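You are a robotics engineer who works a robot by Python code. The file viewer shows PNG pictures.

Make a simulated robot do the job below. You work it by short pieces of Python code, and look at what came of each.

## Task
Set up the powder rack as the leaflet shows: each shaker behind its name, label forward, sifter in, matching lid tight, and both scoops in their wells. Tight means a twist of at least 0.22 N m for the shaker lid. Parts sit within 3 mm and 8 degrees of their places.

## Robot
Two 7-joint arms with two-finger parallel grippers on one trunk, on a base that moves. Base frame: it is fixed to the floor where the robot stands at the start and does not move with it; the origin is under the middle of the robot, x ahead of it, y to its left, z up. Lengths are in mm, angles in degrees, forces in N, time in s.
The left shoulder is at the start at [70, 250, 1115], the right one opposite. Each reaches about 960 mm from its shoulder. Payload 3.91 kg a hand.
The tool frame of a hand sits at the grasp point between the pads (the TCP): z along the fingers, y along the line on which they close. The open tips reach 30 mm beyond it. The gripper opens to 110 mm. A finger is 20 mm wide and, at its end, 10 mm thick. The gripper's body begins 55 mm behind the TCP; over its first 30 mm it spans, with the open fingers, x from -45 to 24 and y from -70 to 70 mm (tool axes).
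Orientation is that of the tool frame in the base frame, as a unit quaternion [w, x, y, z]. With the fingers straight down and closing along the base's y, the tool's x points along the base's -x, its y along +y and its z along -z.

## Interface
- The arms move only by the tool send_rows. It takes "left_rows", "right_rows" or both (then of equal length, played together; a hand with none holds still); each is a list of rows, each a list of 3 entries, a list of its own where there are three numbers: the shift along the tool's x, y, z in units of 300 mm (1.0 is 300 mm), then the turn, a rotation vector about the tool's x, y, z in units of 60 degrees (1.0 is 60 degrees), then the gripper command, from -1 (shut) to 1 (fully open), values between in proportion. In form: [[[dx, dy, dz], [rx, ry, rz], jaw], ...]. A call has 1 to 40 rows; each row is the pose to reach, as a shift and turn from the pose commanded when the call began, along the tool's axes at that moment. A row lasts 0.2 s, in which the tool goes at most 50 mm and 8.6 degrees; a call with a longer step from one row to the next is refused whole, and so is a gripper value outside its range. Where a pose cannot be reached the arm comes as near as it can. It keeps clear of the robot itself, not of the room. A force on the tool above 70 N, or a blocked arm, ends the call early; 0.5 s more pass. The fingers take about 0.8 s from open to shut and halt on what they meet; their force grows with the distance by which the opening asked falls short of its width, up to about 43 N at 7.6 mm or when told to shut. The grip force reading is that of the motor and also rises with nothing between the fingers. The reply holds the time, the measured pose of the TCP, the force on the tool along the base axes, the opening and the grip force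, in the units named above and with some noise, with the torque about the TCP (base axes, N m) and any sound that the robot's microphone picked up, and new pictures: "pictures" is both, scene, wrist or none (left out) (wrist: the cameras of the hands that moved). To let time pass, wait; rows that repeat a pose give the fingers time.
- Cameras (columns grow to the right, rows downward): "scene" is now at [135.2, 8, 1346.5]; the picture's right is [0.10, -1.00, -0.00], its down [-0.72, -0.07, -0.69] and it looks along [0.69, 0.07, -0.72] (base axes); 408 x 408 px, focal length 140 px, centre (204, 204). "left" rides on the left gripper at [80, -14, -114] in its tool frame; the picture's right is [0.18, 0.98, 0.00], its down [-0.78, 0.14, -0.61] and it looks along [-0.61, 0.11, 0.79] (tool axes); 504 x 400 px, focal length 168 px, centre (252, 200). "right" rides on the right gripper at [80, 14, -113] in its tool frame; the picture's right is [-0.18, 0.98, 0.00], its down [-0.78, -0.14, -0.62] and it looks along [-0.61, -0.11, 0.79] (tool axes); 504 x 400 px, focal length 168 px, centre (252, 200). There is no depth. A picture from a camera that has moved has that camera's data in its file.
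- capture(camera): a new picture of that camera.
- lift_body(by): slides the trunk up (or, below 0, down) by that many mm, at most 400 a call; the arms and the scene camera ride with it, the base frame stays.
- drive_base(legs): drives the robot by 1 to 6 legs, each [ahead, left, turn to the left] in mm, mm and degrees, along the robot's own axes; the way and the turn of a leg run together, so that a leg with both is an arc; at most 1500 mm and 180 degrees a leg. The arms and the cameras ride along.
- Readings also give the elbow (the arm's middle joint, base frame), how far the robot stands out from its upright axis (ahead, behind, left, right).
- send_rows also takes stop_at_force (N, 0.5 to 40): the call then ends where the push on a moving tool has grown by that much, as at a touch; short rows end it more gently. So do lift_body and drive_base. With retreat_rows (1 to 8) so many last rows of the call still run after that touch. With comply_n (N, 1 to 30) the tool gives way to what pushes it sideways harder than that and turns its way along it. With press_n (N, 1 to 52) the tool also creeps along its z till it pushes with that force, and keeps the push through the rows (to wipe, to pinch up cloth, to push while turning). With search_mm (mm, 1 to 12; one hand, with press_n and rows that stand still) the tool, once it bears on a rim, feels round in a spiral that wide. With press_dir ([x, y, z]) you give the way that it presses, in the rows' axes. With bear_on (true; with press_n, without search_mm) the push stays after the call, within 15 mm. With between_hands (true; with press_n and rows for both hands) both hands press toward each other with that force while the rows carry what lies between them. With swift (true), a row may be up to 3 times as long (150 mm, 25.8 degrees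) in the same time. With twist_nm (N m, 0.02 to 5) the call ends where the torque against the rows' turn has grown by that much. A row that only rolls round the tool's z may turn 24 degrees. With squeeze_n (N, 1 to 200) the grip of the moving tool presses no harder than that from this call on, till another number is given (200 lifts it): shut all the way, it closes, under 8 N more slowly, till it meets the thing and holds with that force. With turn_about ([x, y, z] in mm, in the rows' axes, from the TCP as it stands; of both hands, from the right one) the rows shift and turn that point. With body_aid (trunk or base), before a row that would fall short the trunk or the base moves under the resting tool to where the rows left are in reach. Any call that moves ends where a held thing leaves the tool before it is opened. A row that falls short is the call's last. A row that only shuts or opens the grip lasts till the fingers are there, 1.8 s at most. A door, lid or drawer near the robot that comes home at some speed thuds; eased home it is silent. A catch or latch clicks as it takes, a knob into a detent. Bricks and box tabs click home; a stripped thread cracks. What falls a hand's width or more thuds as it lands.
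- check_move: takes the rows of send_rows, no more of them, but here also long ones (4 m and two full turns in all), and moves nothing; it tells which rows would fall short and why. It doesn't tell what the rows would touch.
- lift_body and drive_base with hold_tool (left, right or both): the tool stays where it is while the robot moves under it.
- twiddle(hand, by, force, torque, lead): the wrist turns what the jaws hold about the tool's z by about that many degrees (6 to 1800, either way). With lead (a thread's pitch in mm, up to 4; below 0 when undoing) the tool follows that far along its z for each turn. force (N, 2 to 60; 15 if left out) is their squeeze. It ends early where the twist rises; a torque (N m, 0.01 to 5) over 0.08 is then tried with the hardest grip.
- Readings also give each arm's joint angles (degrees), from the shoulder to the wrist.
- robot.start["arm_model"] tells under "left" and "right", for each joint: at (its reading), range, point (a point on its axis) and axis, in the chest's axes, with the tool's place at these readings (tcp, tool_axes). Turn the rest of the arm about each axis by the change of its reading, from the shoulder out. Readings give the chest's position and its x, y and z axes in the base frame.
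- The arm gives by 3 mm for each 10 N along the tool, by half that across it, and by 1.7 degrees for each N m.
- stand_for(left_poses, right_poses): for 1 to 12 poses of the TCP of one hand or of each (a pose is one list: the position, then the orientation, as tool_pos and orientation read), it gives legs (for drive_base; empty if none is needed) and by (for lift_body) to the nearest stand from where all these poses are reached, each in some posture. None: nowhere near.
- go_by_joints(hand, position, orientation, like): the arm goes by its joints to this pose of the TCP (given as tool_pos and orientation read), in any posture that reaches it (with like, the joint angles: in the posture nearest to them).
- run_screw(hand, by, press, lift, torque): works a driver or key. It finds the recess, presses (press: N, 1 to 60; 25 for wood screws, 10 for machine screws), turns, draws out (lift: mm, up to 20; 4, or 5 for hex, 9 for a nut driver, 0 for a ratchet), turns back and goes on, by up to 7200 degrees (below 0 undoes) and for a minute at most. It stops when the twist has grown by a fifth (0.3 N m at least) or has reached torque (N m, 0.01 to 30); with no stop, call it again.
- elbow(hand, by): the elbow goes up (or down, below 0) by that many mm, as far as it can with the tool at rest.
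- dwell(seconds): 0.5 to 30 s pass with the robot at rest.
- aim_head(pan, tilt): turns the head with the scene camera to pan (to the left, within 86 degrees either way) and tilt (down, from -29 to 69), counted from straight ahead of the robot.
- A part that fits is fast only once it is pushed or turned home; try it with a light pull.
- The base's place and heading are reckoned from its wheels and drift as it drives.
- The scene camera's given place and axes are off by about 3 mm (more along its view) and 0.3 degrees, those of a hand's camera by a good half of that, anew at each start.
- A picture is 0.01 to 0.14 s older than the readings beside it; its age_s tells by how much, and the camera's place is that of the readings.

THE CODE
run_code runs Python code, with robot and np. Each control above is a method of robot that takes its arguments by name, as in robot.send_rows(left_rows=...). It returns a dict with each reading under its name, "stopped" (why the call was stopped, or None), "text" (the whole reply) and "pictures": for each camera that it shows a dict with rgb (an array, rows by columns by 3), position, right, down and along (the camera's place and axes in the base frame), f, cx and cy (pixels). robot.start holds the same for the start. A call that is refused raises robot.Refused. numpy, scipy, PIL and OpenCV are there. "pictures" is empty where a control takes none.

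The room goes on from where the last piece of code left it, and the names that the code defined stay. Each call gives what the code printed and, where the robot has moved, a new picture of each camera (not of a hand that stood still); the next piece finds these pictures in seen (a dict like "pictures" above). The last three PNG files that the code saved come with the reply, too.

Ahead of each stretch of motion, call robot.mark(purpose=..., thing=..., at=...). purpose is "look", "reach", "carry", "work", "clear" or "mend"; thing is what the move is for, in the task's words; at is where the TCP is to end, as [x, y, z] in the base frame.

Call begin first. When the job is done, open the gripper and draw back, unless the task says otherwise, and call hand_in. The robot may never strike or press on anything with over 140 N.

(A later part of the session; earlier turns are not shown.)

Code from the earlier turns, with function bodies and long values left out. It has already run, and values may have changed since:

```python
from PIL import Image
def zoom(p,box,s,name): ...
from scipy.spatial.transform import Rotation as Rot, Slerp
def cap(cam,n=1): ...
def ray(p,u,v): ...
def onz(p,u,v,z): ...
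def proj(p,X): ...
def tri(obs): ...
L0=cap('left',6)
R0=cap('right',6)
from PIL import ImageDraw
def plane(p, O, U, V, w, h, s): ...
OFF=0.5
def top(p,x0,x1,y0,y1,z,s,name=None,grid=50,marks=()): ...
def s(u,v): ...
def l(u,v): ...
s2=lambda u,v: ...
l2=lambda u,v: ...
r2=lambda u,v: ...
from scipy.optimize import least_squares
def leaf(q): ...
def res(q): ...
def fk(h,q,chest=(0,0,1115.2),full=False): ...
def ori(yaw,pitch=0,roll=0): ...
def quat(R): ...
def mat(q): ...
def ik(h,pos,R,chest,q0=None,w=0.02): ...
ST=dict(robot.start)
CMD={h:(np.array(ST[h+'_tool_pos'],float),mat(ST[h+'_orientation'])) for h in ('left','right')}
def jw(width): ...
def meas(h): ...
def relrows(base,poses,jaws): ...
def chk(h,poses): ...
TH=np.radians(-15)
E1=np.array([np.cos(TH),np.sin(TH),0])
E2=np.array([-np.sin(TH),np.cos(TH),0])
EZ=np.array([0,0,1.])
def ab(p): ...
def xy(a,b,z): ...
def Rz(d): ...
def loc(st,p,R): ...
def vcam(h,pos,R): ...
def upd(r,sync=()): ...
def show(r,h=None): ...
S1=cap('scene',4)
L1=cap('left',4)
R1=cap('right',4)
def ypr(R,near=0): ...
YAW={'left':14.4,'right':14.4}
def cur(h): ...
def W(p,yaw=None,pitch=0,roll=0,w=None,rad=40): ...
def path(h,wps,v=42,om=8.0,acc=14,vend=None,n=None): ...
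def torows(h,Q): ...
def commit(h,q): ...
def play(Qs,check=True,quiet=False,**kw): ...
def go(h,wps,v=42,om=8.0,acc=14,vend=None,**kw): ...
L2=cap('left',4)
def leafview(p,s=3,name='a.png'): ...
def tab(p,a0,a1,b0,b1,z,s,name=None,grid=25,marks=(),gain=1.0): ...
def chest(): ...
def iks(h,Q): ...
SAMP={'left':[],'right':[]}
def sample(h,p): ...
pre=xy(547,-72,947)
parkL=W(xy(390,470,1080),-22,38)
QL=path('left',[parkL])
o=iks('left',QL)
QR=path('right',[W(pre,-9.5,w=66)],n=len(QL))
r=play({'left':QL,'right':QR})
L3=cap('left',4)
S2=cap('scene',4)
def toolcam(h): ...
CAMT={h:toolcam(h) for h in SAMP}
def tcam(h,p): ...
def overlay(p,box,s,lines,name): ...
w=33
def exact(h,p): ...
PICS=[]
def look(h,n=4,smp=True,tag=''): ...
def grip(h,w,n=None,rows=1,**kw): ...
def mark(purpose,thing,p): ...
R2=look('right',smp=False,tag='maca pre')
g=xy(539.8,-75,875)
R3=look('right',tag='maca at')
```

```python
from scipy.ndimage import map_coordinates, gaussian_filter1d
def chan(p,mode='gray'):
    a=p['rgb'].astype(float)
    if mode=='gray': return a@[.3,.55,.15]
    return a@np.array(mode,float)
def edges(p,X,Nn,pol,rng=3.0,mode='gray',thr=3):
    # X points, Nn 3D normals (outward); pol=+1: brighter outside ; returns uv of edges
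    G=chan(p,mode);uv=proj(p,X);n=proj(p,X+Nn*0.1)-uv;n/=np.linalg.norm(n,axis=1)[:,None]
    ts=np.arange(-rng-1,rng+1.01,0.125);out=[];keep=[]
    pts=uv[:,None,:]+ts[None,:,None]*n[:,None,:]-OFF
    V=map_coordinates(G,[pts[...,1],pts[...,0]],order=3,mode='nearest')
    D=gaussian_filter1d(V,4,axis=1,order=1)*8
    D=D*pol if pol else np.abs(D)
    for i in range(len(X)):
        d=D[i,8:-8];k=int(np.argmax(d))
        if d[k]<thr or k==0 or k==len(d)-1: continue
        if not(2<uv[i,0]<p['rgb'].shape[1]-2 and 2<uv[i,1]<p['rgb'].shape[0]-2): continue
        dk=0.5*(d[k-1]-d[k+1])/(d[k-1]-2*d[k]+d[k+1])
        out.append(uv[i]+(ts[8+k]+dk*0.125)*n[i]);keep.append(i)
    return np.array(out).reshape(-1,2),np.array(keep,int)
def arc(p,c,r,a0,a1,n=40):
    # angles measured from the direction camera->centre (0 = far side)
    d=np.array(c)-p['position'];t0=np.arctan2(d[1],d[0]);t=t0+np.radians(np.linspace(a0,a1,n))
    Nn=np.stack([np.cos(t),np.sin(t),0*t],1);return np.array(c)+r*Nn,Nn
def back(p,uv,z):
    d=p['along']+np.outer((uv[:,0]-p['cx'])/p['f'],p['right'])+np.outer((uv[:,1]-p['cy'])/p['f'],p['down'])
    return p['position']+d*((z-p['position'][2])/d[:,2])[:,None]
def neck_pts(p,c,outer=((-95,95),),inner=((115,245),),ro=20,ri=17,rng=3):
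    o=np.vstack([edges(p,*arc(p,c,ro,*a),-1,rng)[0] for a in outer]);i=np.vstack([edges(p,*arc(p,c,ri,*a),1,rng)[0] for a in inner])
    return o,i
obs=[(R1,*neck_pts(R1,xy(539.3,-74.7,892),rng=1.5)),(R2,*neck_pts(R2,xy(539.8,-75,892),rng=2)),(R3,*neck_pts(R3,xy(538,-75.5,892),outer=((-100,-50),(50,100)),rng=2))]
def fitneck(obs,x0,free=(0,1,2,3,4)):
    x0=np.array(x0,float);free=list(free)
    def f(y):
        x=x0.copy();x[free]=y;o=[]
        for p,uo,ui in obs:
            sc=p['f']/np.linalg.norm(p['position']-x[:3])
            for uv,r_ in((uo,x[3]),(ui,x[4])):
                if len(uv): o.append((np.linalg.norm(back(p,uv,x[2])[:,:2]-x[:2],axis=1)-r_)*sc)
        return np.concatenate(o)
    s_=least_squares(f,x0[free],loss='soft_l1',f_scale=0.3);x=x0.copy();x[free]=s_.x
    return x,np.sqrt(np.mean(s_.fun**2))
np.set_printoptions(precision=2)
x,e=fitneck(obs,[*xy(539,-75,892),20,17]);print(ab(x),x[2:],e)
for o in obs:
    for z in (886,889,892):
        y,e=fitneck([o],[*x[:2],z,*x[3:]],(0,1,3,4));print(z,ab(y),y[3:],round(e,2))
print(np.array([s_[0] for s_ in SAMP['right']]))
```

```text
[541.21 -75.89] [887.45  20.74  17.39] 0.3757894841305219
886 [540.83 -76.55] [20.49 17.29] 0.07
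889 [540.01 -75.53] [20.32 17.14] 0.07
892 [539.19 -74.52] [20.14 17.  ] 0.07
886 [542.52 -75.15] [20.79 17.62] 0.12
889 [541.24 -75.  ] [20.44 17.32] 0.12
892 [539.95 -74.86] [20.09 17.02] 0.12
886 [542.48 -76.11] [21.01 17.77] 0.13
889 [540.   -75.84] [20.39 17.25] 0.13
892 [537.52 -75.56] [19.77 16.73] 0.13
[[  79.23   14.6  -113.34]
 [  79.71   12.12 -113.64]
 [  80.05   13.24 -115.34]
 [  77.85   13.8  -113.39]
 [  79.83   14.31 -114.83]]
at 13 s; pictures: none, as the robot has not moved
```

```python
print(R0['position'],robot.start['pictures']['right']['position'],R3['position'],seen['right']['position'],seen['right']['age_s'],R3['age_s'])
print([robot.capture(camera='right')['pictures']['right']['position'] for i in range(3)])
print(L3['position'],cap('left')['position'],S2['position'],cap('scene')['position'])
def disc_pts(p,c,r,pol,rng=2,a=(0,351),mode='gray'):
    return edges(p,*arc(p,c,r,*a),pol,rng,mode)[0]
def fitdisc(p,c,r,pol,rng=2.5,a=(0,351),mode='gray',fixr=False):
    c=np.array(c,float)
    for it in range(3):
        uv=disc_pts(p,c,r,pol,rng if it==0 else 1.5,a,mode)
        x,e=fitneck([(p,uv,[])],[*c,r,0],(0,1) if fixr else (0,1,3));c=x[:3];r=x[3]
    return c,r,e,uv
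for nm,c0,pol in (('white',xy(538,-9,811),-1),('blk1',xy(524,115,811),1)):
    for k,p in (('R0',R0),('R1',R1),('R2',R2),('R3',R3),('L0',L0),('S1',S1)):
        o=[]
        for z in (808,813):
            c,r_,e,uv=fitdisc(p,[*c0[:2],z],20,pol);o.append((ab(c),round(r_,2),round(e,2)))
        print(nm,k,o)
Image.fromarray(L3['rgb'][30:170,0:170][::-1,::-1]).resize((1190,980),Image.BICUBIC).save('a.png')
zoom(R3,(280,80,490,260),6,'b.png')
```

```text
[ 318.3 -132.9 1234.8] [ 318.3 -132.9 1234.8] [ 425.2 -183.1  988. ] [ 425.2 -183.1  988. ] 0.052 0.052
[array([ 425.2, -183.1,  988. ]), array([ 425.2, -183.1,  988. ]), array([ 425.2, -183.1,  988. ])]
[ 371.3  391.4 1121.3] [ 371.3  391.3 1121.4] [ 226.2   16.3 1406.2] [ 226.1   16.3 1401.5]
white R0 [(array([536.18, -11.78]), np.float64(20.66), np.float64(0.09)), (array([533.91, -12.19]), np.float64(20.42), np.float64(0.09))]
white R1 [(array([536.9 ,  -9.23]), np.float64(20.43), np.float64(0.12)), (array([535.83,  -8.63]), np.float64(20.19), np.float64(0.12))]
white R2 [(array([537.9 ,  -9.14]), np.float64(20.43), np.float64(0.09)), (array([536.51, -10.26]), np.float64(20.03), np.float64(0.09))]
white R3 [(array([536.25, -10.27]), np.float64(20.28), np.float64(0.13)), (array([534.07, -11.84]), np.float64(19.72), np.float64(0.13))]
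white L0 [(array([537.62, -11.95]), np.float64(18.37), np.float64(0.42)), (array([535.07, -10.26]), np.float64(18.4), np.float64(0.36))]
white S1 [(array([533.41, -10.52]), np.float64(20.69), np.float64(0.14)), (array([530.46,  -9.72]), np.float64(20.5), np.float64(0.14))]
blk1 R0 [(array([523.91, 111.92]), np.float64(19.97), np.float64(0.24)), (array([521.78, 110.07]), np.float64(19.74), np.float64(0.24))]
blk1 R1 [(array([524.23, 114.91]), np.float64(19.86), np.float64(0.16)), (array([523.3 , 114.06]), np.float64(19.63), np.float64(0.16))]
blk1 R2 [(array([524.99, 114.84]), np.float64(20.57), np.float64(0.22)), (array([523.85, 111.29]), np.float64(20.17), np.float64(0.22))]
blk1 R3 [(array([523.31, 113.45]), np.float64(20.36), np.float64(0.25)), (array([523.21, 114.79]), np.float64(20.25), np.float64(0.34))]
blk1 L0 [(array([521.83, 110.77]), np.float64(20.33), np.float64(0.13)), (array([520.64, 112.97]), np.float64(20.1), np.float64(0.13))]
blk1 S1 [(array([520.07, 114.06]), np.float64(20.71), np.float64(0.23)), (array([517.24, 113.7 ]), np.float64(20.51), np.float64(0.23))]
at 13 s; pictures: a.png, b.png
```

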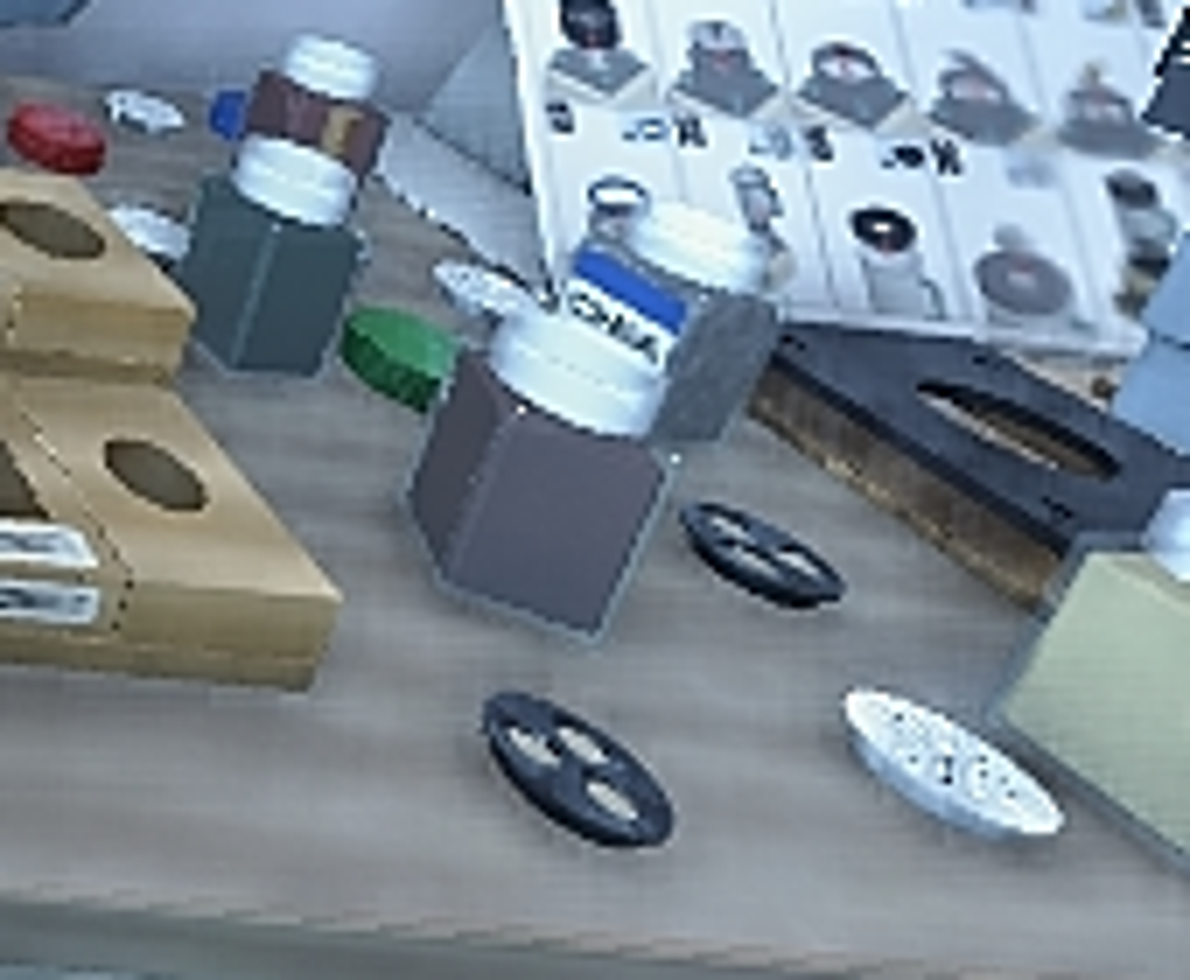

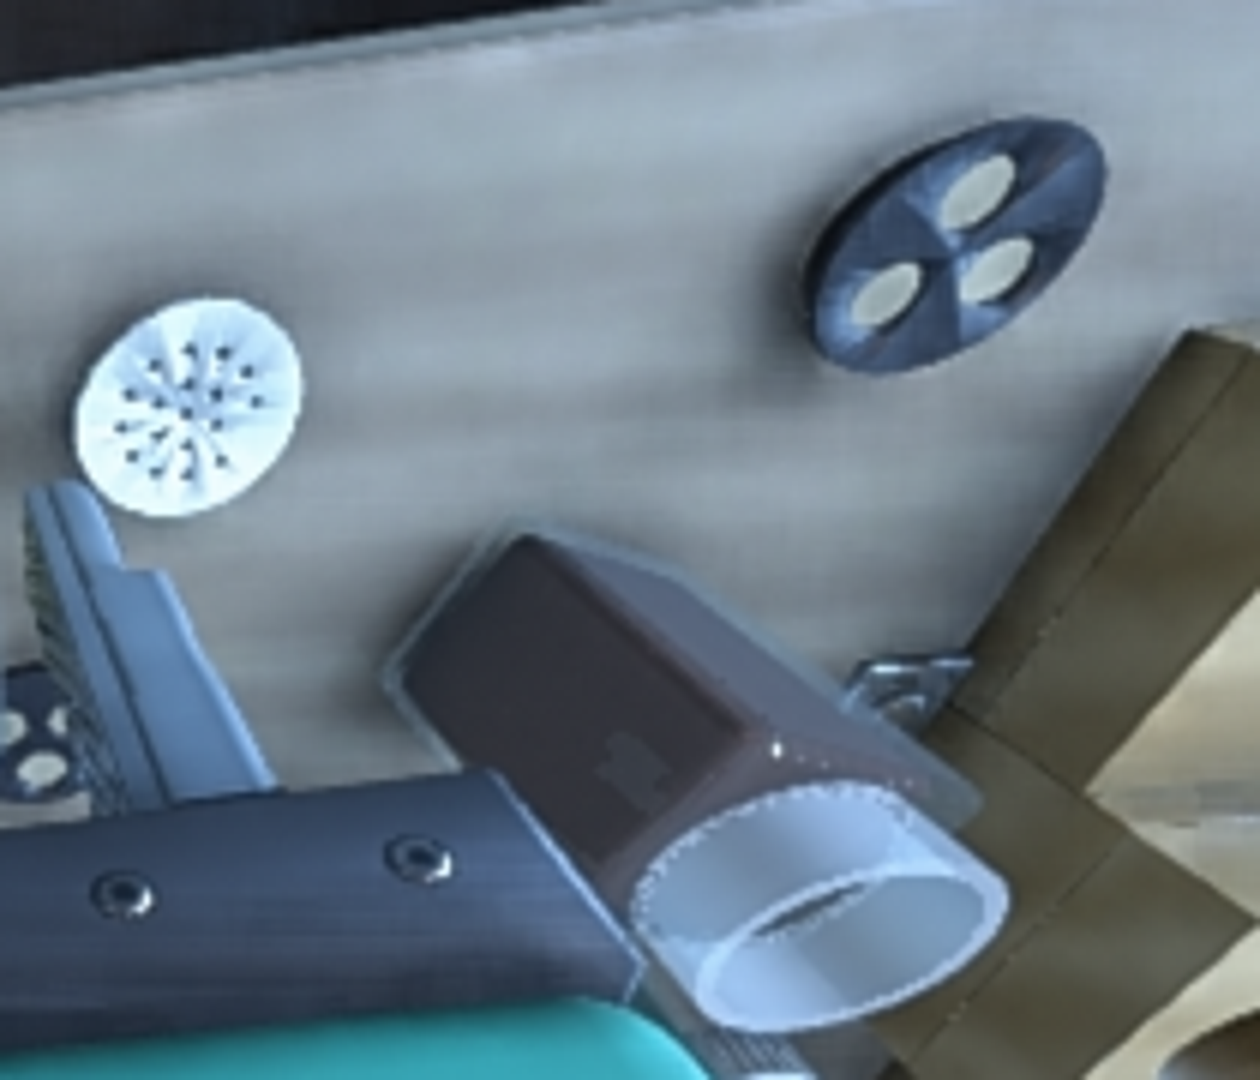

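```python
r=grip('right',0,30)
assert 38<ST['right_width']<48
R4=look('right',tag='maca held on table')
hov=xy(661,425.5,972)
mark('carry','maca shaker',hov)
go('right',[W(xy(548,-68,1000),-11.5,rad=70),W(xy(640,330,1005),-14.5,rad=90),W(hov,-14.7)])
R5=look('right',tag='maca hover')
zoom(R5,(90,20,410,240),4,'a.png')
tab(R5,530,720,160,500,880,4,'b.png')
```

```text
t 14.4 stopped: None
  right [ 501.4 -213.1  873.9] err [ 0.6  -0.72 -0.4 ] [-0.09  0.07  0.04] w 45.5 g 28.3 F [0.3, 0.1, -0.3] T [0.06, -0.01, 0.02] 
    q [72.7, 71.6, -94.1, 141.9, -110.0, 81.9, -82.0] elbow ab [ 591.03 -437.33] 1123.2
  >> right joints allow a turn about the tool's z of: [250.0, -90.0]
  exact right ab [538.79 -75.57] 874.3 ypr [-11.5    0.19  -0.05] vs cmd [ 0.07 -0.07 -0.02]
t 19.2 stopped: None
  right [750.8 238.4 973.9] err [ 2.2  -1.52  1.9 ] [ 0.    0.   -0.12] w 45.8 g 28.0 F [1.8, -0.7, -1.3] T [0.0, 0.0, 0.03] 
    q [88.1, -3.8, -86.7, 52.0, -93.5, 91.4, -95.1] elbow ab [611.11  54.53] 1154.6
  >> right joints allow a turn about the tool's z of: [270.0, -70.0]
  exact right ab [664.61 424.45] 972.5 ypr [-14.82  -0.08  -0.03] vs cmd [ 3.21 -1.95  0.51]
at 19 s; pictures: scene, right, a.png, b.png
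```

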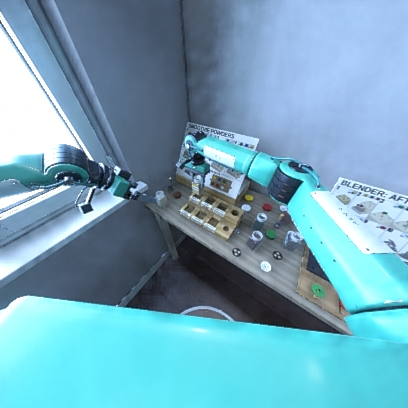

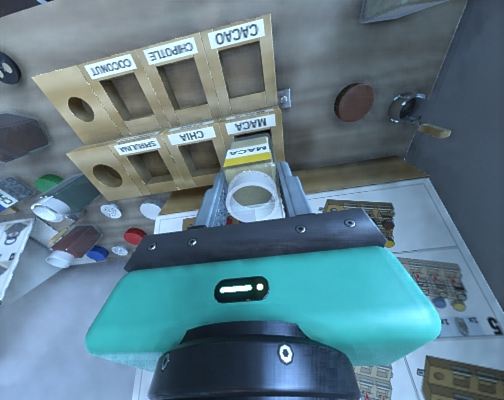

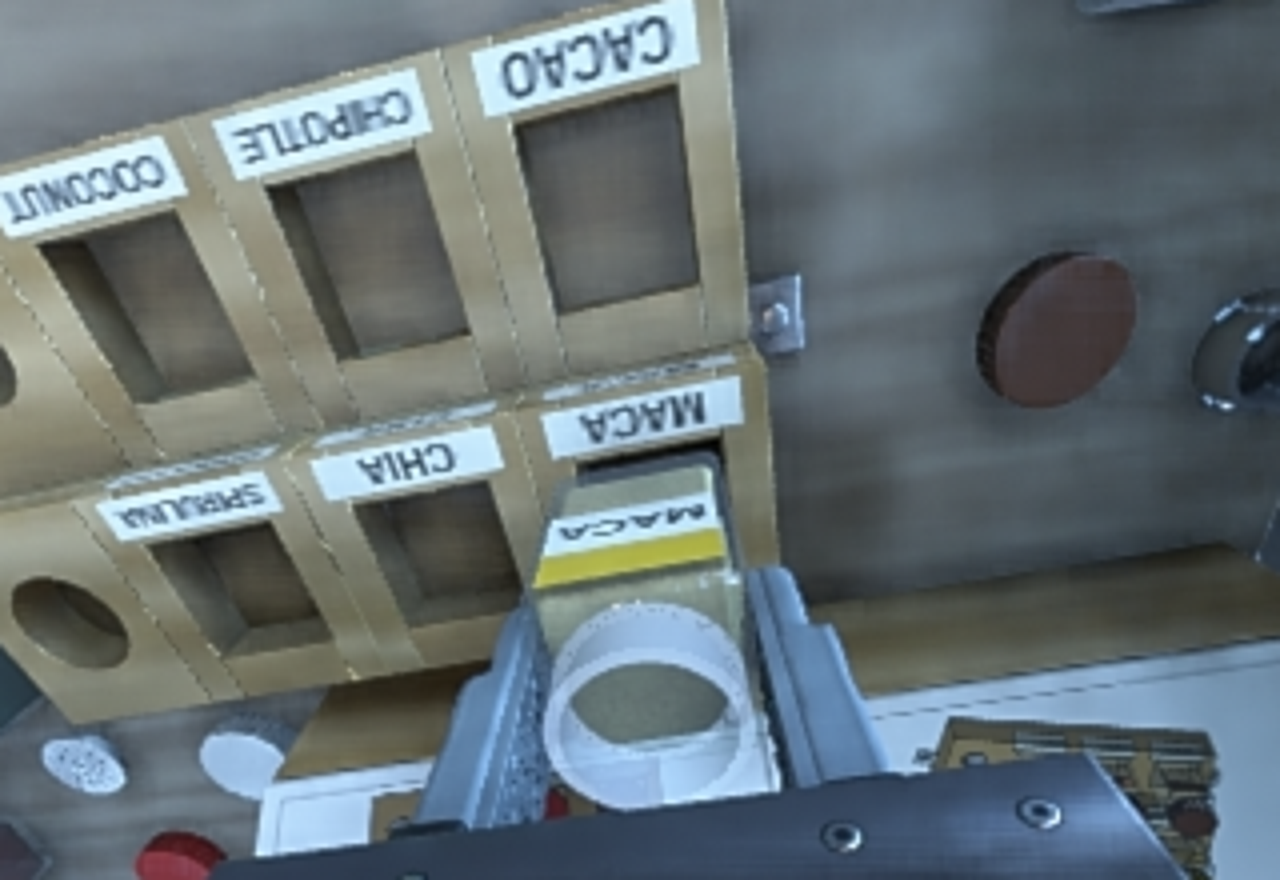

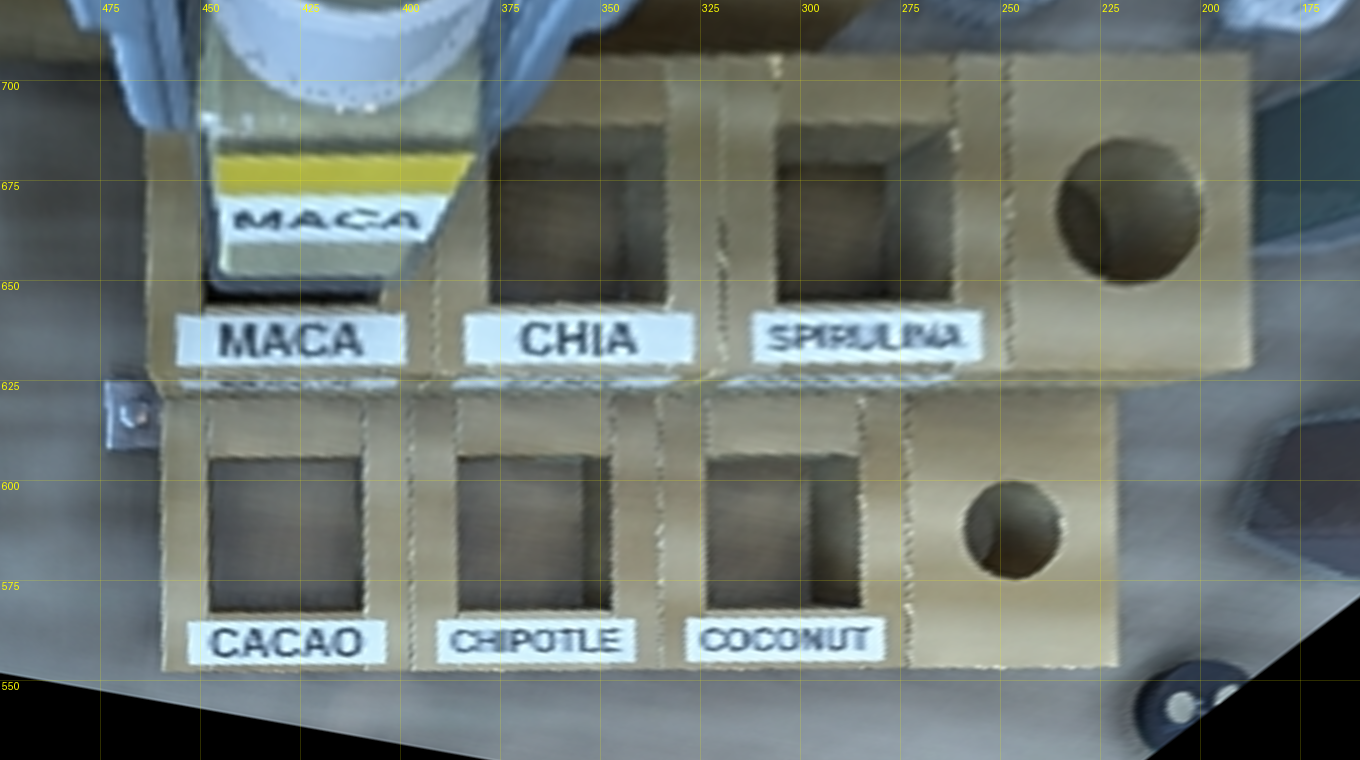

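```python
# rack params: a,b of MACA cell, yaw (deg, table frame), pitch, row step, cell, zb, zf, well offset, rb, rf
RK=np.array([666,425.5,0.3,75,84,46.5,871,838,220,19,14.5])
def rk_axes(k):
    t=TH+np.radians(k[2]);return np.array([np.cos(t),np.sin(t),0]),np.array([-np.sin(t),np.cos(t),0])
def cell(k,row,col):
    f,l_=rk_axes(k);return xy(k[0],k[1],k[6+row])-f*k[4]*row-l_*(k[3]*col if col<3 else k[8])
def rk_edges(k,sel):
    f,l_=rk_axes(k);X=[];N=[]
    for row,col,sides in sel:
        c=cell(k,row,col)
        if col==3:
            t=np.linspace(0,2*np.pi,20,endpoint=False);n=np.outer(np.cos(t),f)+np.outer(np.sin(t),l_);X.append(c+n*k[9+row]);N.append(n);continue
        for s_ in sides:
            n,t={'B':(f,l_),'F':(-f,l_),'L':(l_,f),'R':(-l_,f)}[s_]
            X.append(c+n*k[5]/2+np.outer(np.linspace(-17,17,8),t));N.append(np.tile(n,(8,1)))
    return np.vstack(X),np.vstack(N)
WOOD=(1.0,0.45,-0.75)
def rk_obs(p,k,sel,rng=2.5):
    X,N=rk_edges(k,sel);uv,keep=edges(p,X,N,1,rng,WOOD,thr=2.0);return p,sel,uv,keep
def rk_res(k,o,sh=np.zeros(3)):
    p,sel,uv,keep=o;X,N=rk_edges(k,sel);X=X[keep]+sh;N=N[keep]
    T=np.cross(N,EZ);a=proj(p,X);t=proj(p,X+T*.1)-a;t/=np.linalg.norm(t,axis=1)[:,None]
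    return (uv-a)[:,0]*t[:,1]-(uv-a)[:,1]*t[:,0]
def rk_fit(k,views,free,it=3,rng=3):
    k=k.copy();free=list(free)
    for i in range(it):
        O=[rk_obs(p,k,sel,rng if i==0 else 1.5) for p,sel in views]
        def f(y):
            kk=k.copy();kk[free]=y;return np.concatenate([rk_res(kk,o) for o in O])
        s_=least_squares(f,k[free],loss='soft_l1',f_scale=0.2);k[free]=s_.x
    return k,[(len(o[3]),round(float(np.median(np.abs(rk_res(k,o)))),2)) for o in O]
ALL='BLR'
sel5=[(0,1,ALL),(0,2,ALL),(0,3,''),(1,0,'BFLR'),(1,1,'BFLR'),(1,2,'BFLR'),(1,3,'')]
selL1=[(0,2,ALL),(0,3,''),(1,0,ALL),(1,1,ALL),(1,2,ALL),(1,3,''),(0,0,'L'),(0,1,'R')]
selL3=[(r_,c_,ALL) for r_ in(0,1) for c_ in range(4)]
selR=[(0,3,''),(1,3,'')]
k,e=rk_fit(RK,[(R5,sel5),(L1,selL1),(L3,selL3),(R2,selR),(R1,selR)],range(11),it=4);print(k,e)
for nm,p,sel in (('R5',R5,sel5),('L1',L1,selL1),('L3',L3,selL3),('R2',R2,selR),('R1',R1,selR),('R3',R3,selR)):
    kk,e=rk_fit(k,[(p,sel)],(0,1,2,6,7) if sel is not selR else (0,1));print(nm,kk[[0,1,2,6,7]],e)
kk,e=rk_fit(k,[(R5,sel5)],(0,1,2,4,5,6,7,8,9,10));print(kk,e)
def rk_lines(k):
    f,l_=rk_axes(k);L=[]
    for row in(0,1):
        for col in range(3):
            c=cell(k,row,col);h=k[5]/2;L.append([c+f*h*i+l_*h*j for i,j in((1,1),(1,-1),(-1,-1),(-1,1),(1,1))])
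        t=np.linspace(0,2*np.pi,30);L.append(cell(k,row,3)+k[9+row]*(np.outer(np.cos(t),f)+np.outer(np.sin(t),l_)))
    return L
overlay(R5,(50,20,310,210),5,rk_lines(kk),'a.png')
```

```text
[670.26 427.63   0.46  76.79  86.55  47.63 867.17 832.71 223.51  19.47
  14.16] [(151, 0.2), (142, 0.26), (184, 0.18), (18, 0.79), (40, 0.71)]
R5 [673.35 426.71   0.14 865.19 831.68] [(180, 0.21)]
L1 [667.97 427.61   0.28 869.14 836.7 ] [(151, 0.15)]
L3 [668.22 428.34   0.4  867.99 834.53] [(184, 0.15)]
R2 [672.84 432.75   0.46 867.17 832.71] [(36, 0.19)]
R1 [671.83 430.36   0.46 867.17 832.71] [(40, 0.23)]
R3 [669.98 429.98   0.46 867.17 832.71] [(14, 0.07)]
[671.51 426.96   0.35  76.79  84.84  47.94 865.69 831.39 224.4   19.7
  15.17] [(184, 0.11)]
at 19 s; pictures: a.png
```

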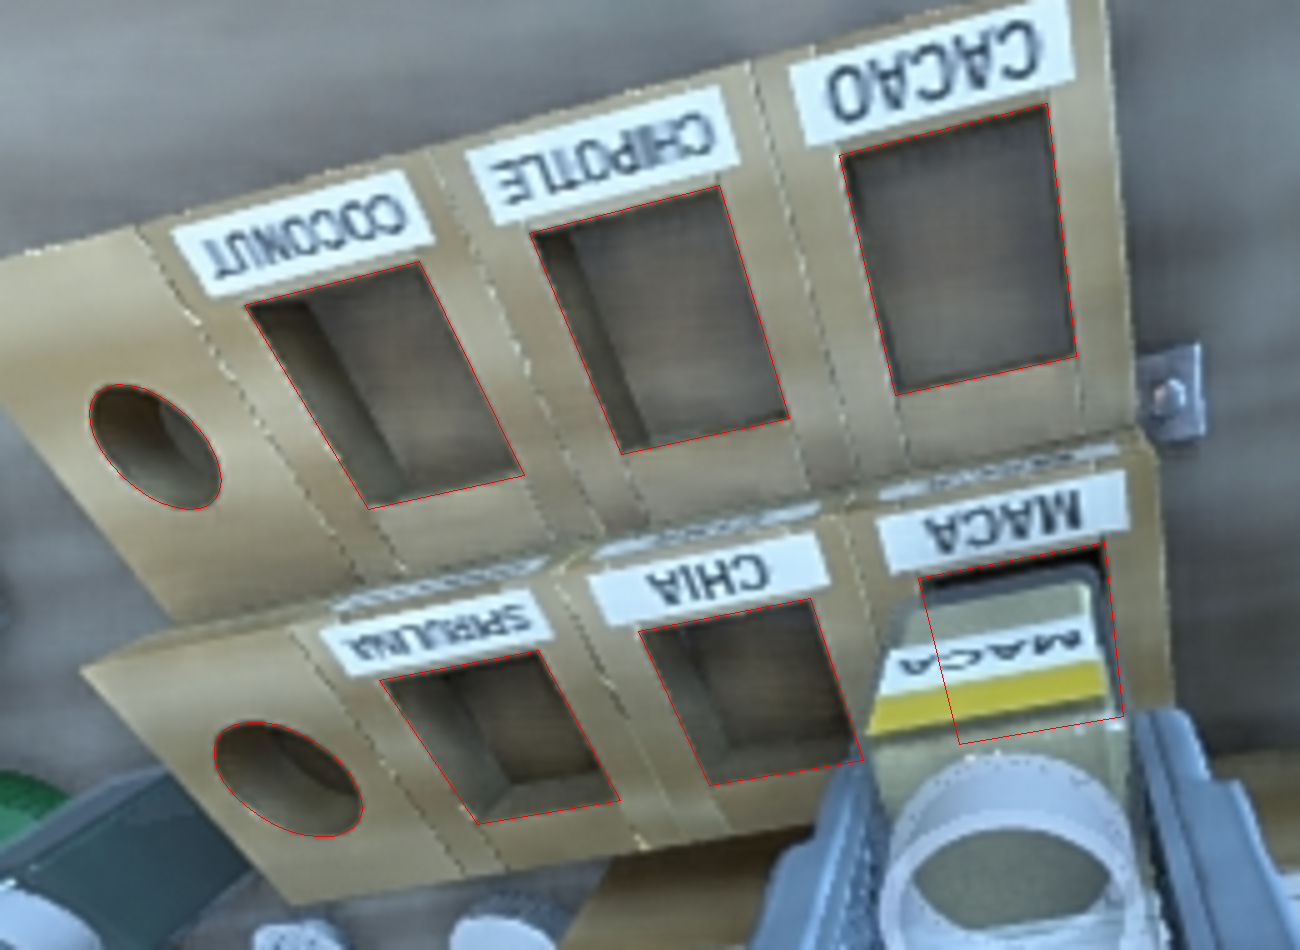

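```python
def corr(p,mnt,dv=None):
    A=np.array([p['right'],p['down'],p['along']]).T;A=Rot.from_matrix(A).as_matrix()
    q=dict(p);pos=p['position']+A@mnt[:3];A=A@Rot.from_rotvec(np.radians(mnt[3:6])).as_matrix()
    if dv is not None:
        pos=pos+dv[:3];A=Rot.from_rotvec(np.radians(dv[3:6])).as_matrix()@A
    q.update(position=pos,right=A[:,0],down=A[:,1],along=A[:,2]);return q
def circ_res(p,uv,c,r):
    B=back(p,uv,c[2]);d=B-c;n=d/np.linalg.norm(d,axis=1)[:,None];X=c+n*r
    a=proj(p,X);t=proj(p,X+np.cross(n,EZ)*.1)-a;t/=np.linalg.norm(t,axis=1)[:,None]
    return (uv-a)[:,0]*t[:,1]-(uv-a)[:,1]*t[:,0]
VIEWS={'R1':(R1,'right'),'R2':(R2,'right'),'R3':(R3,'right'),'R5':(R5,'right'),'L1':(L1,'left'),'L3':(L3,'left')}
CIRC={'white':[*xy(537,-9.5,809),20.2],'blk1':[*xy(524,114.5,809),20.2],'blk2':[*xy(611,-35,809),20.2],'neck_o':[*xy(541,-75.8,888),20.5],'brown':[*xy(650,574,818),24],'whitelid':[*xy(782,186,818),24]}
COBS=[]
def addc(nm,vn,pol,a,mode='gray',rng=3):
    p=VIEWS[vn][0];x=np.array(CIRC[nm]);c,r_,e,uv=fitdisc(p,x[:3],x[3],pol,rng,a,mode,fixr=True);COBS.append((nm,vn,uv));print(nm,vn,ab(c),round(e,2),len(uv))
for vn in('R1','R2','R3'): addc('white',vn,-1,(0,351))
addc('white','L3',-1,(-110,110))
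for vn in('R1','R2','R3','L3'): addc('blk1',vn,1,(-110,110) if vn!='R1' else (0,351))
for vn in('R1','R2','L3'): addc('blk2',vn,1,(-110,110))
for vn,o in zip(('R1','R2','R3'),obs): COBS+= [('neck_o',vn,o[1]),('neck_i',vn,o[2])]
for vn in('R5','L1','L3'): addc('brown',vn,-1,(-95,95),(1,-.3,-.7))
for vn in('R1','L1','R5'): addc('whitelid',vn,-1,(-95,95))
ROBS=[]
for vn,sel in (('R5',sel5),('L1',selL1),('L3',selL3),('R2',selR),('R1',selR),('R3',selR)):
    p=VIEWS[vn][0];k1,e=rk_fit(kk,[(p,sel)],(0,1,2,6,7) if sel is not selR else (0,1));ROBS.append((vn,rk_obs(p,k1,sel,1.5)));print(vn,e)
def BA(sv=0.5,sr=0.03,k0=kk):
    vn=list(VIEWS);cn=list(CIRC)
    x0=np.r_[np.zeros(12+6*len(vn)),k0,np.concatenate([CIRC[c] for c in cn]),17.2]
    def unpack(x):
        m={'right':x[:6],'left':x[6:12]};dv={v:x[12+6*i:18+6*i] for i,v in enumerate(vn)};j=12+6*len(vn)
        k=x[j:j+11];j+=11;C={c:x[j+4*i:j+4*i+4] for i,c in enumerate(cn)};C['neck_i']=np.r_[C['neck_o'][:3],x[-1]]
        return m,dv,k,C
    def f(x,det=False):
        m,dv,k,C=unpack(x);cams={v:corr(VIEWS[v][0],m[VIEWS[v][1]],dv[v]) for v in vn};o=[];lab=[]
        for nm,v,uv in COBS: o.append(circ_res(cams[v],uv,C[nm][:3],C[nm][3])/0.35);lab.append((nm,v))
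        for v,ob in ROBS: o.append(rk_res(k,(cams[v],)+ob[1:])/0.35);lab.append(('rack',v))
        if det: return [(l_,round(float(np.median(np.abs(r_)))*.35,2)) for l_,r_ in zip(lab,o)]
        o=[np.sign(r_)*np.sqrt(2*(np.sqrt(1+r_**2)-1)) for r_ in o]
        o.append(x[:12]/np.tile([1.5]*3+[.2]*3,2));o.append(x[12:12+6*len(vn)]/np.tile([sv]*3+[sr]*3,len(vn)))
        return np.concatenate(o)
    s_=least_squares(f,x0);return unpack(s_.x),f(s_.x,True),s_.cost
(m,dv,kb,C),det,cost=BA();print(m,'\n',dv,'\n',kb,'\n',{c:(ab(v),v[2:]) for c,v in C.items()},'\n',det,cost)
```

```text
white R1 [536.7   -9.11] 0.14 40
white R2 [537.63  -9.36] 0.13 40
white R3 [535.81 -10.58] 0.13 40
white L3 [533.58 -13.27] 0.15 40
blk1 R1 [524.06 114.73] 0.23 40
blk1 R2 [524.84 114.73] 0.13 40
blk1 R3 [522.92 112.65] 0.19 40
blk1 L3 [520.12 112.96] 0.13 40
blk2 R1 [610.87 -35.16] 0.14 40
blk2 R2 [611.98 -35.8 ] 0.46 38
blk2 L3 [608.31 -38.89] 0.21 40
brown R5 [649.04 573.51] 0.22 40
brown L1 [643.67 575.95] 0.22 40
brown L3 [640.77 576.97] 0.22 40
whitelid R1 [784.93 183.03] 0.11 40
whitelid L1 [783.77 181.92] 0.12 40
whitelid R5 [786.04 184.94] 0.31 34
R5 [(184, 0.11)]
L1 [(151, 0.08)]
L3 [(184, 0.14)]
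R2 [(17, 0.27)]
R1 [(40, 0.19)]
R3 [(18, 0.16)]
{'right': array([-0.01, -0.75, -2.96,  0.02, -0.04, -0.01]), 'left': array([-1.03, -0.44,  2.99, -0.17, -0.08,  0.11])} 
 {'R1': array([-0.02,  0.39,  0.01,  0.01, -0.01,  0.  ]), 'R2': array([-0.66, -0.47, -0.58, -0.  ,  0.02,  0.  ]), 'R3': array([ 0.62, -0.13,  0.6 , -0.01, -0.02, -0.01]), 'R5': array([-0.33,  0.33,  0.19,  0.01,  0.01,  0.  ]), 'L1': array([ 0.18, -0.2 , -0.1 , -0.  , -0.01, -0.  ]), 'L3': array([ 0.21,  0.08, -0.11,  0.  ,  0.  ,  0.  ])} 
 [667.76 427.61   0.34  76.04  84.07  47.36 870.11 836.12 222.2   19.4
  14.96] 
 {'white': (array([534.52, -10.06]), array([810.36,  20.29])), 'blk1': (array([521.83, 114.35]), array([810.17,  19.96])), 'blk2': (array([609.33, -36.44]), array([810.17,  19.73])), 'neck_o': (array([537.09, -75.51]), array([892.84,  20.12])), 'brown': (array([647.2 , 576.39]), array([816.76,  23.64])), 'whitelid': (array([784.6 , 183.09]), array([817.51,  24.27])), 'neck_i': (array([537.09, -75.51]), array([892.84,  17.03]))} 
 [(('white', 'R1'), 0.11), (('white', 'R2'), 0.08), (('white', 'R3'), 0.1), (('white', 'L3'), 0.14), (('blk1', 'R1'), 0.14), (('blk1', 'R2'), 0.1), (('blk1', 'R3'), 0.13), (('blk1', 'L3'), 0.12), (('blk2', 'R1'), 0.08), (('blk2', 'R2'), 0.13), (('blk2', 'L3'), 0.17), (('neck_o', 'R1'), 0.06), (('neck_i', 'R1'), 0.04), (('neck_o', 'R2'), 0.07), (('neck_i', 'R2'), 0.07), (('neck_o', 'R3'), 0.07), (('neck_i', 'R3'), 0.07), (('brown', 'R5'), 0.12), (('brown', 'L1'), 0.12), (('brown', 'L3'), 0.1), (('whitelid', 'R1'), 0.05), (('whitelid', 'L1'), 0.08), (('whitelid', 'R5'), 0.13), (('rack', 'R5'), 0.11), (('rack', 'L1'), 0.1), (('rack', 'L3'), 0.15), (('rack', 'R2'), 0.09), (('rack', 'R1'), 0.14), (('rack', 'R3'), 0.14)] 182.83240948690937
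at 19 s; pictures: none, as the robot has not moved
```

```python
MNT={h:m[h].copy() for h in m};RK=kb.copy()
def cc(p): return corr(p,MNT[p['hand']])
def neck(p,c,outer=((-95,95),),inner=((115,245),),rng=3,freez=False):
    c=np.array(c,float)
    for it in range(3):
        o=(p,*neck_pts(p,c,outer,inner,20.1,17.0,rng if it==0 else 1.5))
        x,e=fitneck([o],[*c,20.12,17.03],(0,1,2) if freez else (0,1));c=x[:3]
    return c,e
HELD=((-100,-55),(55,100))
for p in (R4,R5):
    for fz in (False,True):
        c,e=neck(cc(p),p['tcp']+p['R']@[1.7,0,-18.5],HELD,freez=fz);print(p['R'].T@(c-p['tcp']),round(e,2))
k5,e=rk_fit(RK,[(cc(R5),sel5)],(0,1,2));print(k5[:3],e)
c,e=neck(cc(R5),R5['tcp']+R5['R']@[1.7,0,-18.5],HELD);off=R5['R'].T@(c-R5['tcp'])
yawR=-15+k5[2]
tgt=cell(k5,0,0)-ori(yawR)@[off[0],off[1],0];tgt[2]=870+69.3+5;print(ab(tgt),tgt)
go('right',[W(tgt,yawR)],v=20)
R6=look('right',tag='maca low')
k6,e=rk_fit(RK,[(cc(R6),sel5)],(0,1,2));print(k6[:3],e)
c,e=neck(cc(R6),R6['tcp']+R6['R']@off,HELD);print(ab(c),e)
tab(cc(R6),620,700,380,475,872,10,'a.png',grid=5)
```

```text
[  2.68   0.   -18.5 ] 0.2
[  2.16  -0.09 -17.81] 0.1
[  2.58   0.01 -18.5 ] 0.41
[  1.67  -0.24 -17.16] 0.2
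[668.22 427.44   0.33] [(184, 0.11)]
[670.8  427.45] [758.57 239.26 944.3 ]
t 20.4 stopped: None
  right [755.6 240.3 944.9] err [-2.97  1.04  0.6 ] [-0.14 -0.21 -0.04] w 45.8 g 28.6 F [0.5, 0.2, -1.6] T [-0.02, -0.03, 0.02] 
    q [86.2, -4.6, -88.0, 49.9, -94.7, 89.1, -96.3] elbow ab [603.82  56.61] 1146.2
  >> right joints allow a turn about the tool's z of: [270.0, -70.0]
  exact right ab [668.5  428.74] 944.5 ypr [-14.77   0.29   0.09] vs cmd [-1.89  1.85  0.15]
[667.86 428.37   0.29] [(184, 0.13)]
[665.86 428.87] 0.35267157554506096
at 20 s; pictures: scene, right, a.png
```

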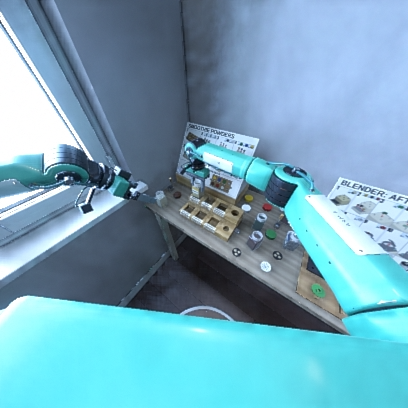

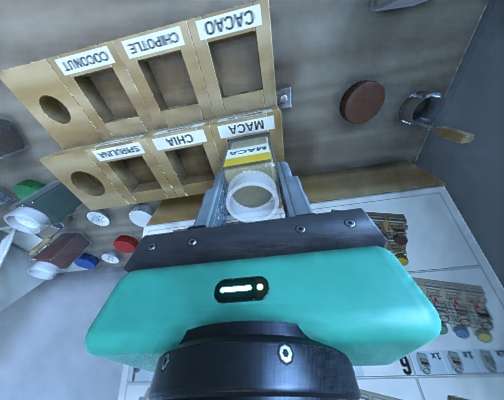

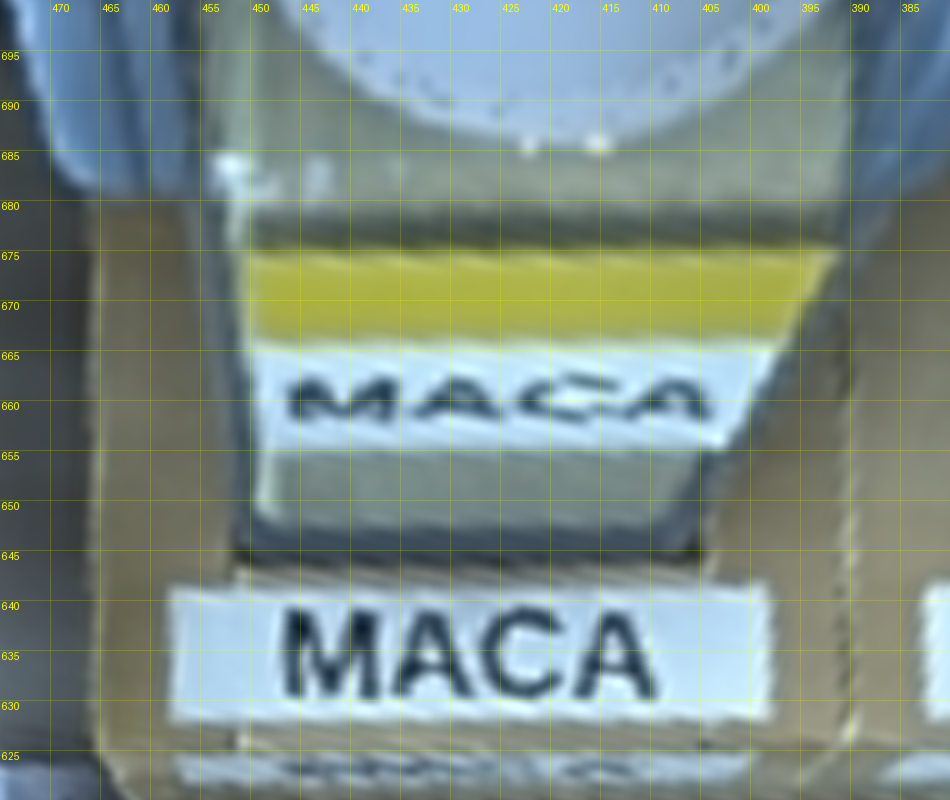

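```python
def line_to(h,pts,step=4.5,yaw=None,level=True,w=None):
    q0=cur(h);Q=[];q=q0.copy()
    for p in pts:
        q1=q.copy();q1[:3]=p
        if yaw is not None: q1[3]=yaw
        if level: q1[4:6]=0
        if w is not None: q1[6]=jw(w)
        n=max(1,int(np.ceil(np.linalg.norm(q1[:3]-q[:3])/step)))
        Q+=[q+(q1-q)*(i+1)/n for i in range(n)];q=q1
    return np.array(Q)
t0=R6['tcp']+E1*1.5-E2*0.4
r=play({'right':line_to('right',[t0-EZ*1.5,t0-EZ*36],yaw=-14.7,level=False)},stop_at_force=6)
R7=look('right',tag='maca seated')
k7,e=rk_fit(RK,[(cc(R7),[(0,1,'BL'),(0,2,ALL),(0,3,''),(1,1,'BFLR'),(1,2,'BFLR'),(1,0,'BLR')])],(0,1,2));print(k7[:3],e)
c,e=neck(cc(R7),R7['tcp']+R7['R']@off,HELD,freez=True);print(ab(c),c[2],e)
```

```text
t 22.5 stopped: stopped in row 8 (right hand): the force on the tool changed by as much as was asked; the commanded pose now lies on the row's line, as far along as the tool got
  right [758.6 240.6 920.9] err [0. 0. 0.] [0. 0. 0.] w 45.8 g 28.8 F [-0.4, -0.4, 1.5] T [0.02, 0.02, 0.01] 
    q [84.5, -4.9, -88.9, 48.8, -95.5, 87.3, -97.1] elbow ab [604.85  55.85] 1133.1
  >> right joints allow a turn about the tool's z of: [270.0, -70.0]
  >> stopped in row 8 (right hand): the force on the tool changed by as much as was asked; the commanded pose now lies on the row's line, as far along as the tool got
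  exact right ab [670.66 428.27] 921.4 ypr [-14.75   0.19   0.02] vs cmd [ 0.05 -0.5   0.47]
[667.85 427.48   0.21] [(148, 0.24)]
[668.87 428.21] 938.8552536009546 0.10301012161743522
at 23 s; pictures: scene, right
```

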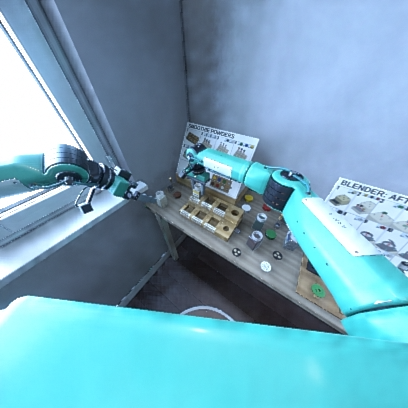

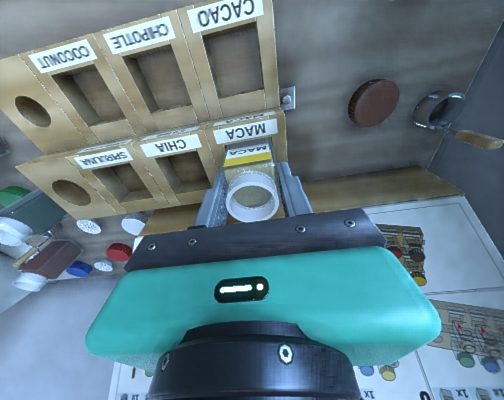

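```python
for p in (R0,R1,R2,R3): p['hand']='right'
for p in (L0,L1,L2,L3): p['hand']='left'
# table front edge seen from above in R1,R2,R3 and others
def line_pts(p,a,b,N,pol,rng=3,mode='gray',n=30):
    X=np.linspace(a,b,n);return edges(p,X,np.tile(N,(n,1)),pol,rng,mode)[0]
# cell floor edges
for nm,p in (('R5',R5),('R6',R6),('R7',R7)):
    q=cc(p);k1,e=rk_fit(RK,[(q,[(0,1,'BL'),(0,2,ALL),(0,3,''),(1,1,'BFLR'),(1,2,'BFLR'),(1,0,'BLR')])],(0,1,2));f,l_=rk_axes(k1)
    for row,col in((0,2),(1,2),(1,1)):
        c=cell(k1,row,col)-l_*k1[5]/2
        zs=np.arange(-32,-10,0.25);G=chan(q)
        V=[map_coordinates(G,(proj(q,np.linspace(c-f*15+EZ*z,c+f*10+EZ*z,20))-OFF).T[::-1],order=3).mean() for z in zs]
        D=np.abs(gaussian_filter1d(np.array(V),2,order=1));print(nm,row,col,'depth',zs[np.argmax(D)],D.max().round(2))
# vertical view of the rack's right side and front
Image.fromarray(plane(cc(L3),xy(541,480,880),-E2,-EZ,330,100,4)).save('a.png')
Image.fromarray(plane(cc(R3),xy(520,171,900),E1,-EZ,130,120,8)).save('b.png')
tab(cc(R7),520,720,150,480,836,4,'c.png',grid=10)
```

```text
R5 0 2 depth -11.25 0.72
R5 1 2 depth -22.75 2.62
R5 1 1 depth -22.25 1.32
R6 0 2 depth -22.75 1.03
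R6 1 2 depth -23.0 2.94
R6 1 1 depth -22.5 1.63
R7 0 2 depth -22.5 1.31
R7 1 2 depth -22.5 3.27
R7 1 1 depth -22.5 2.02
at 23 s; pictures: a.png, b.png, c.png
```

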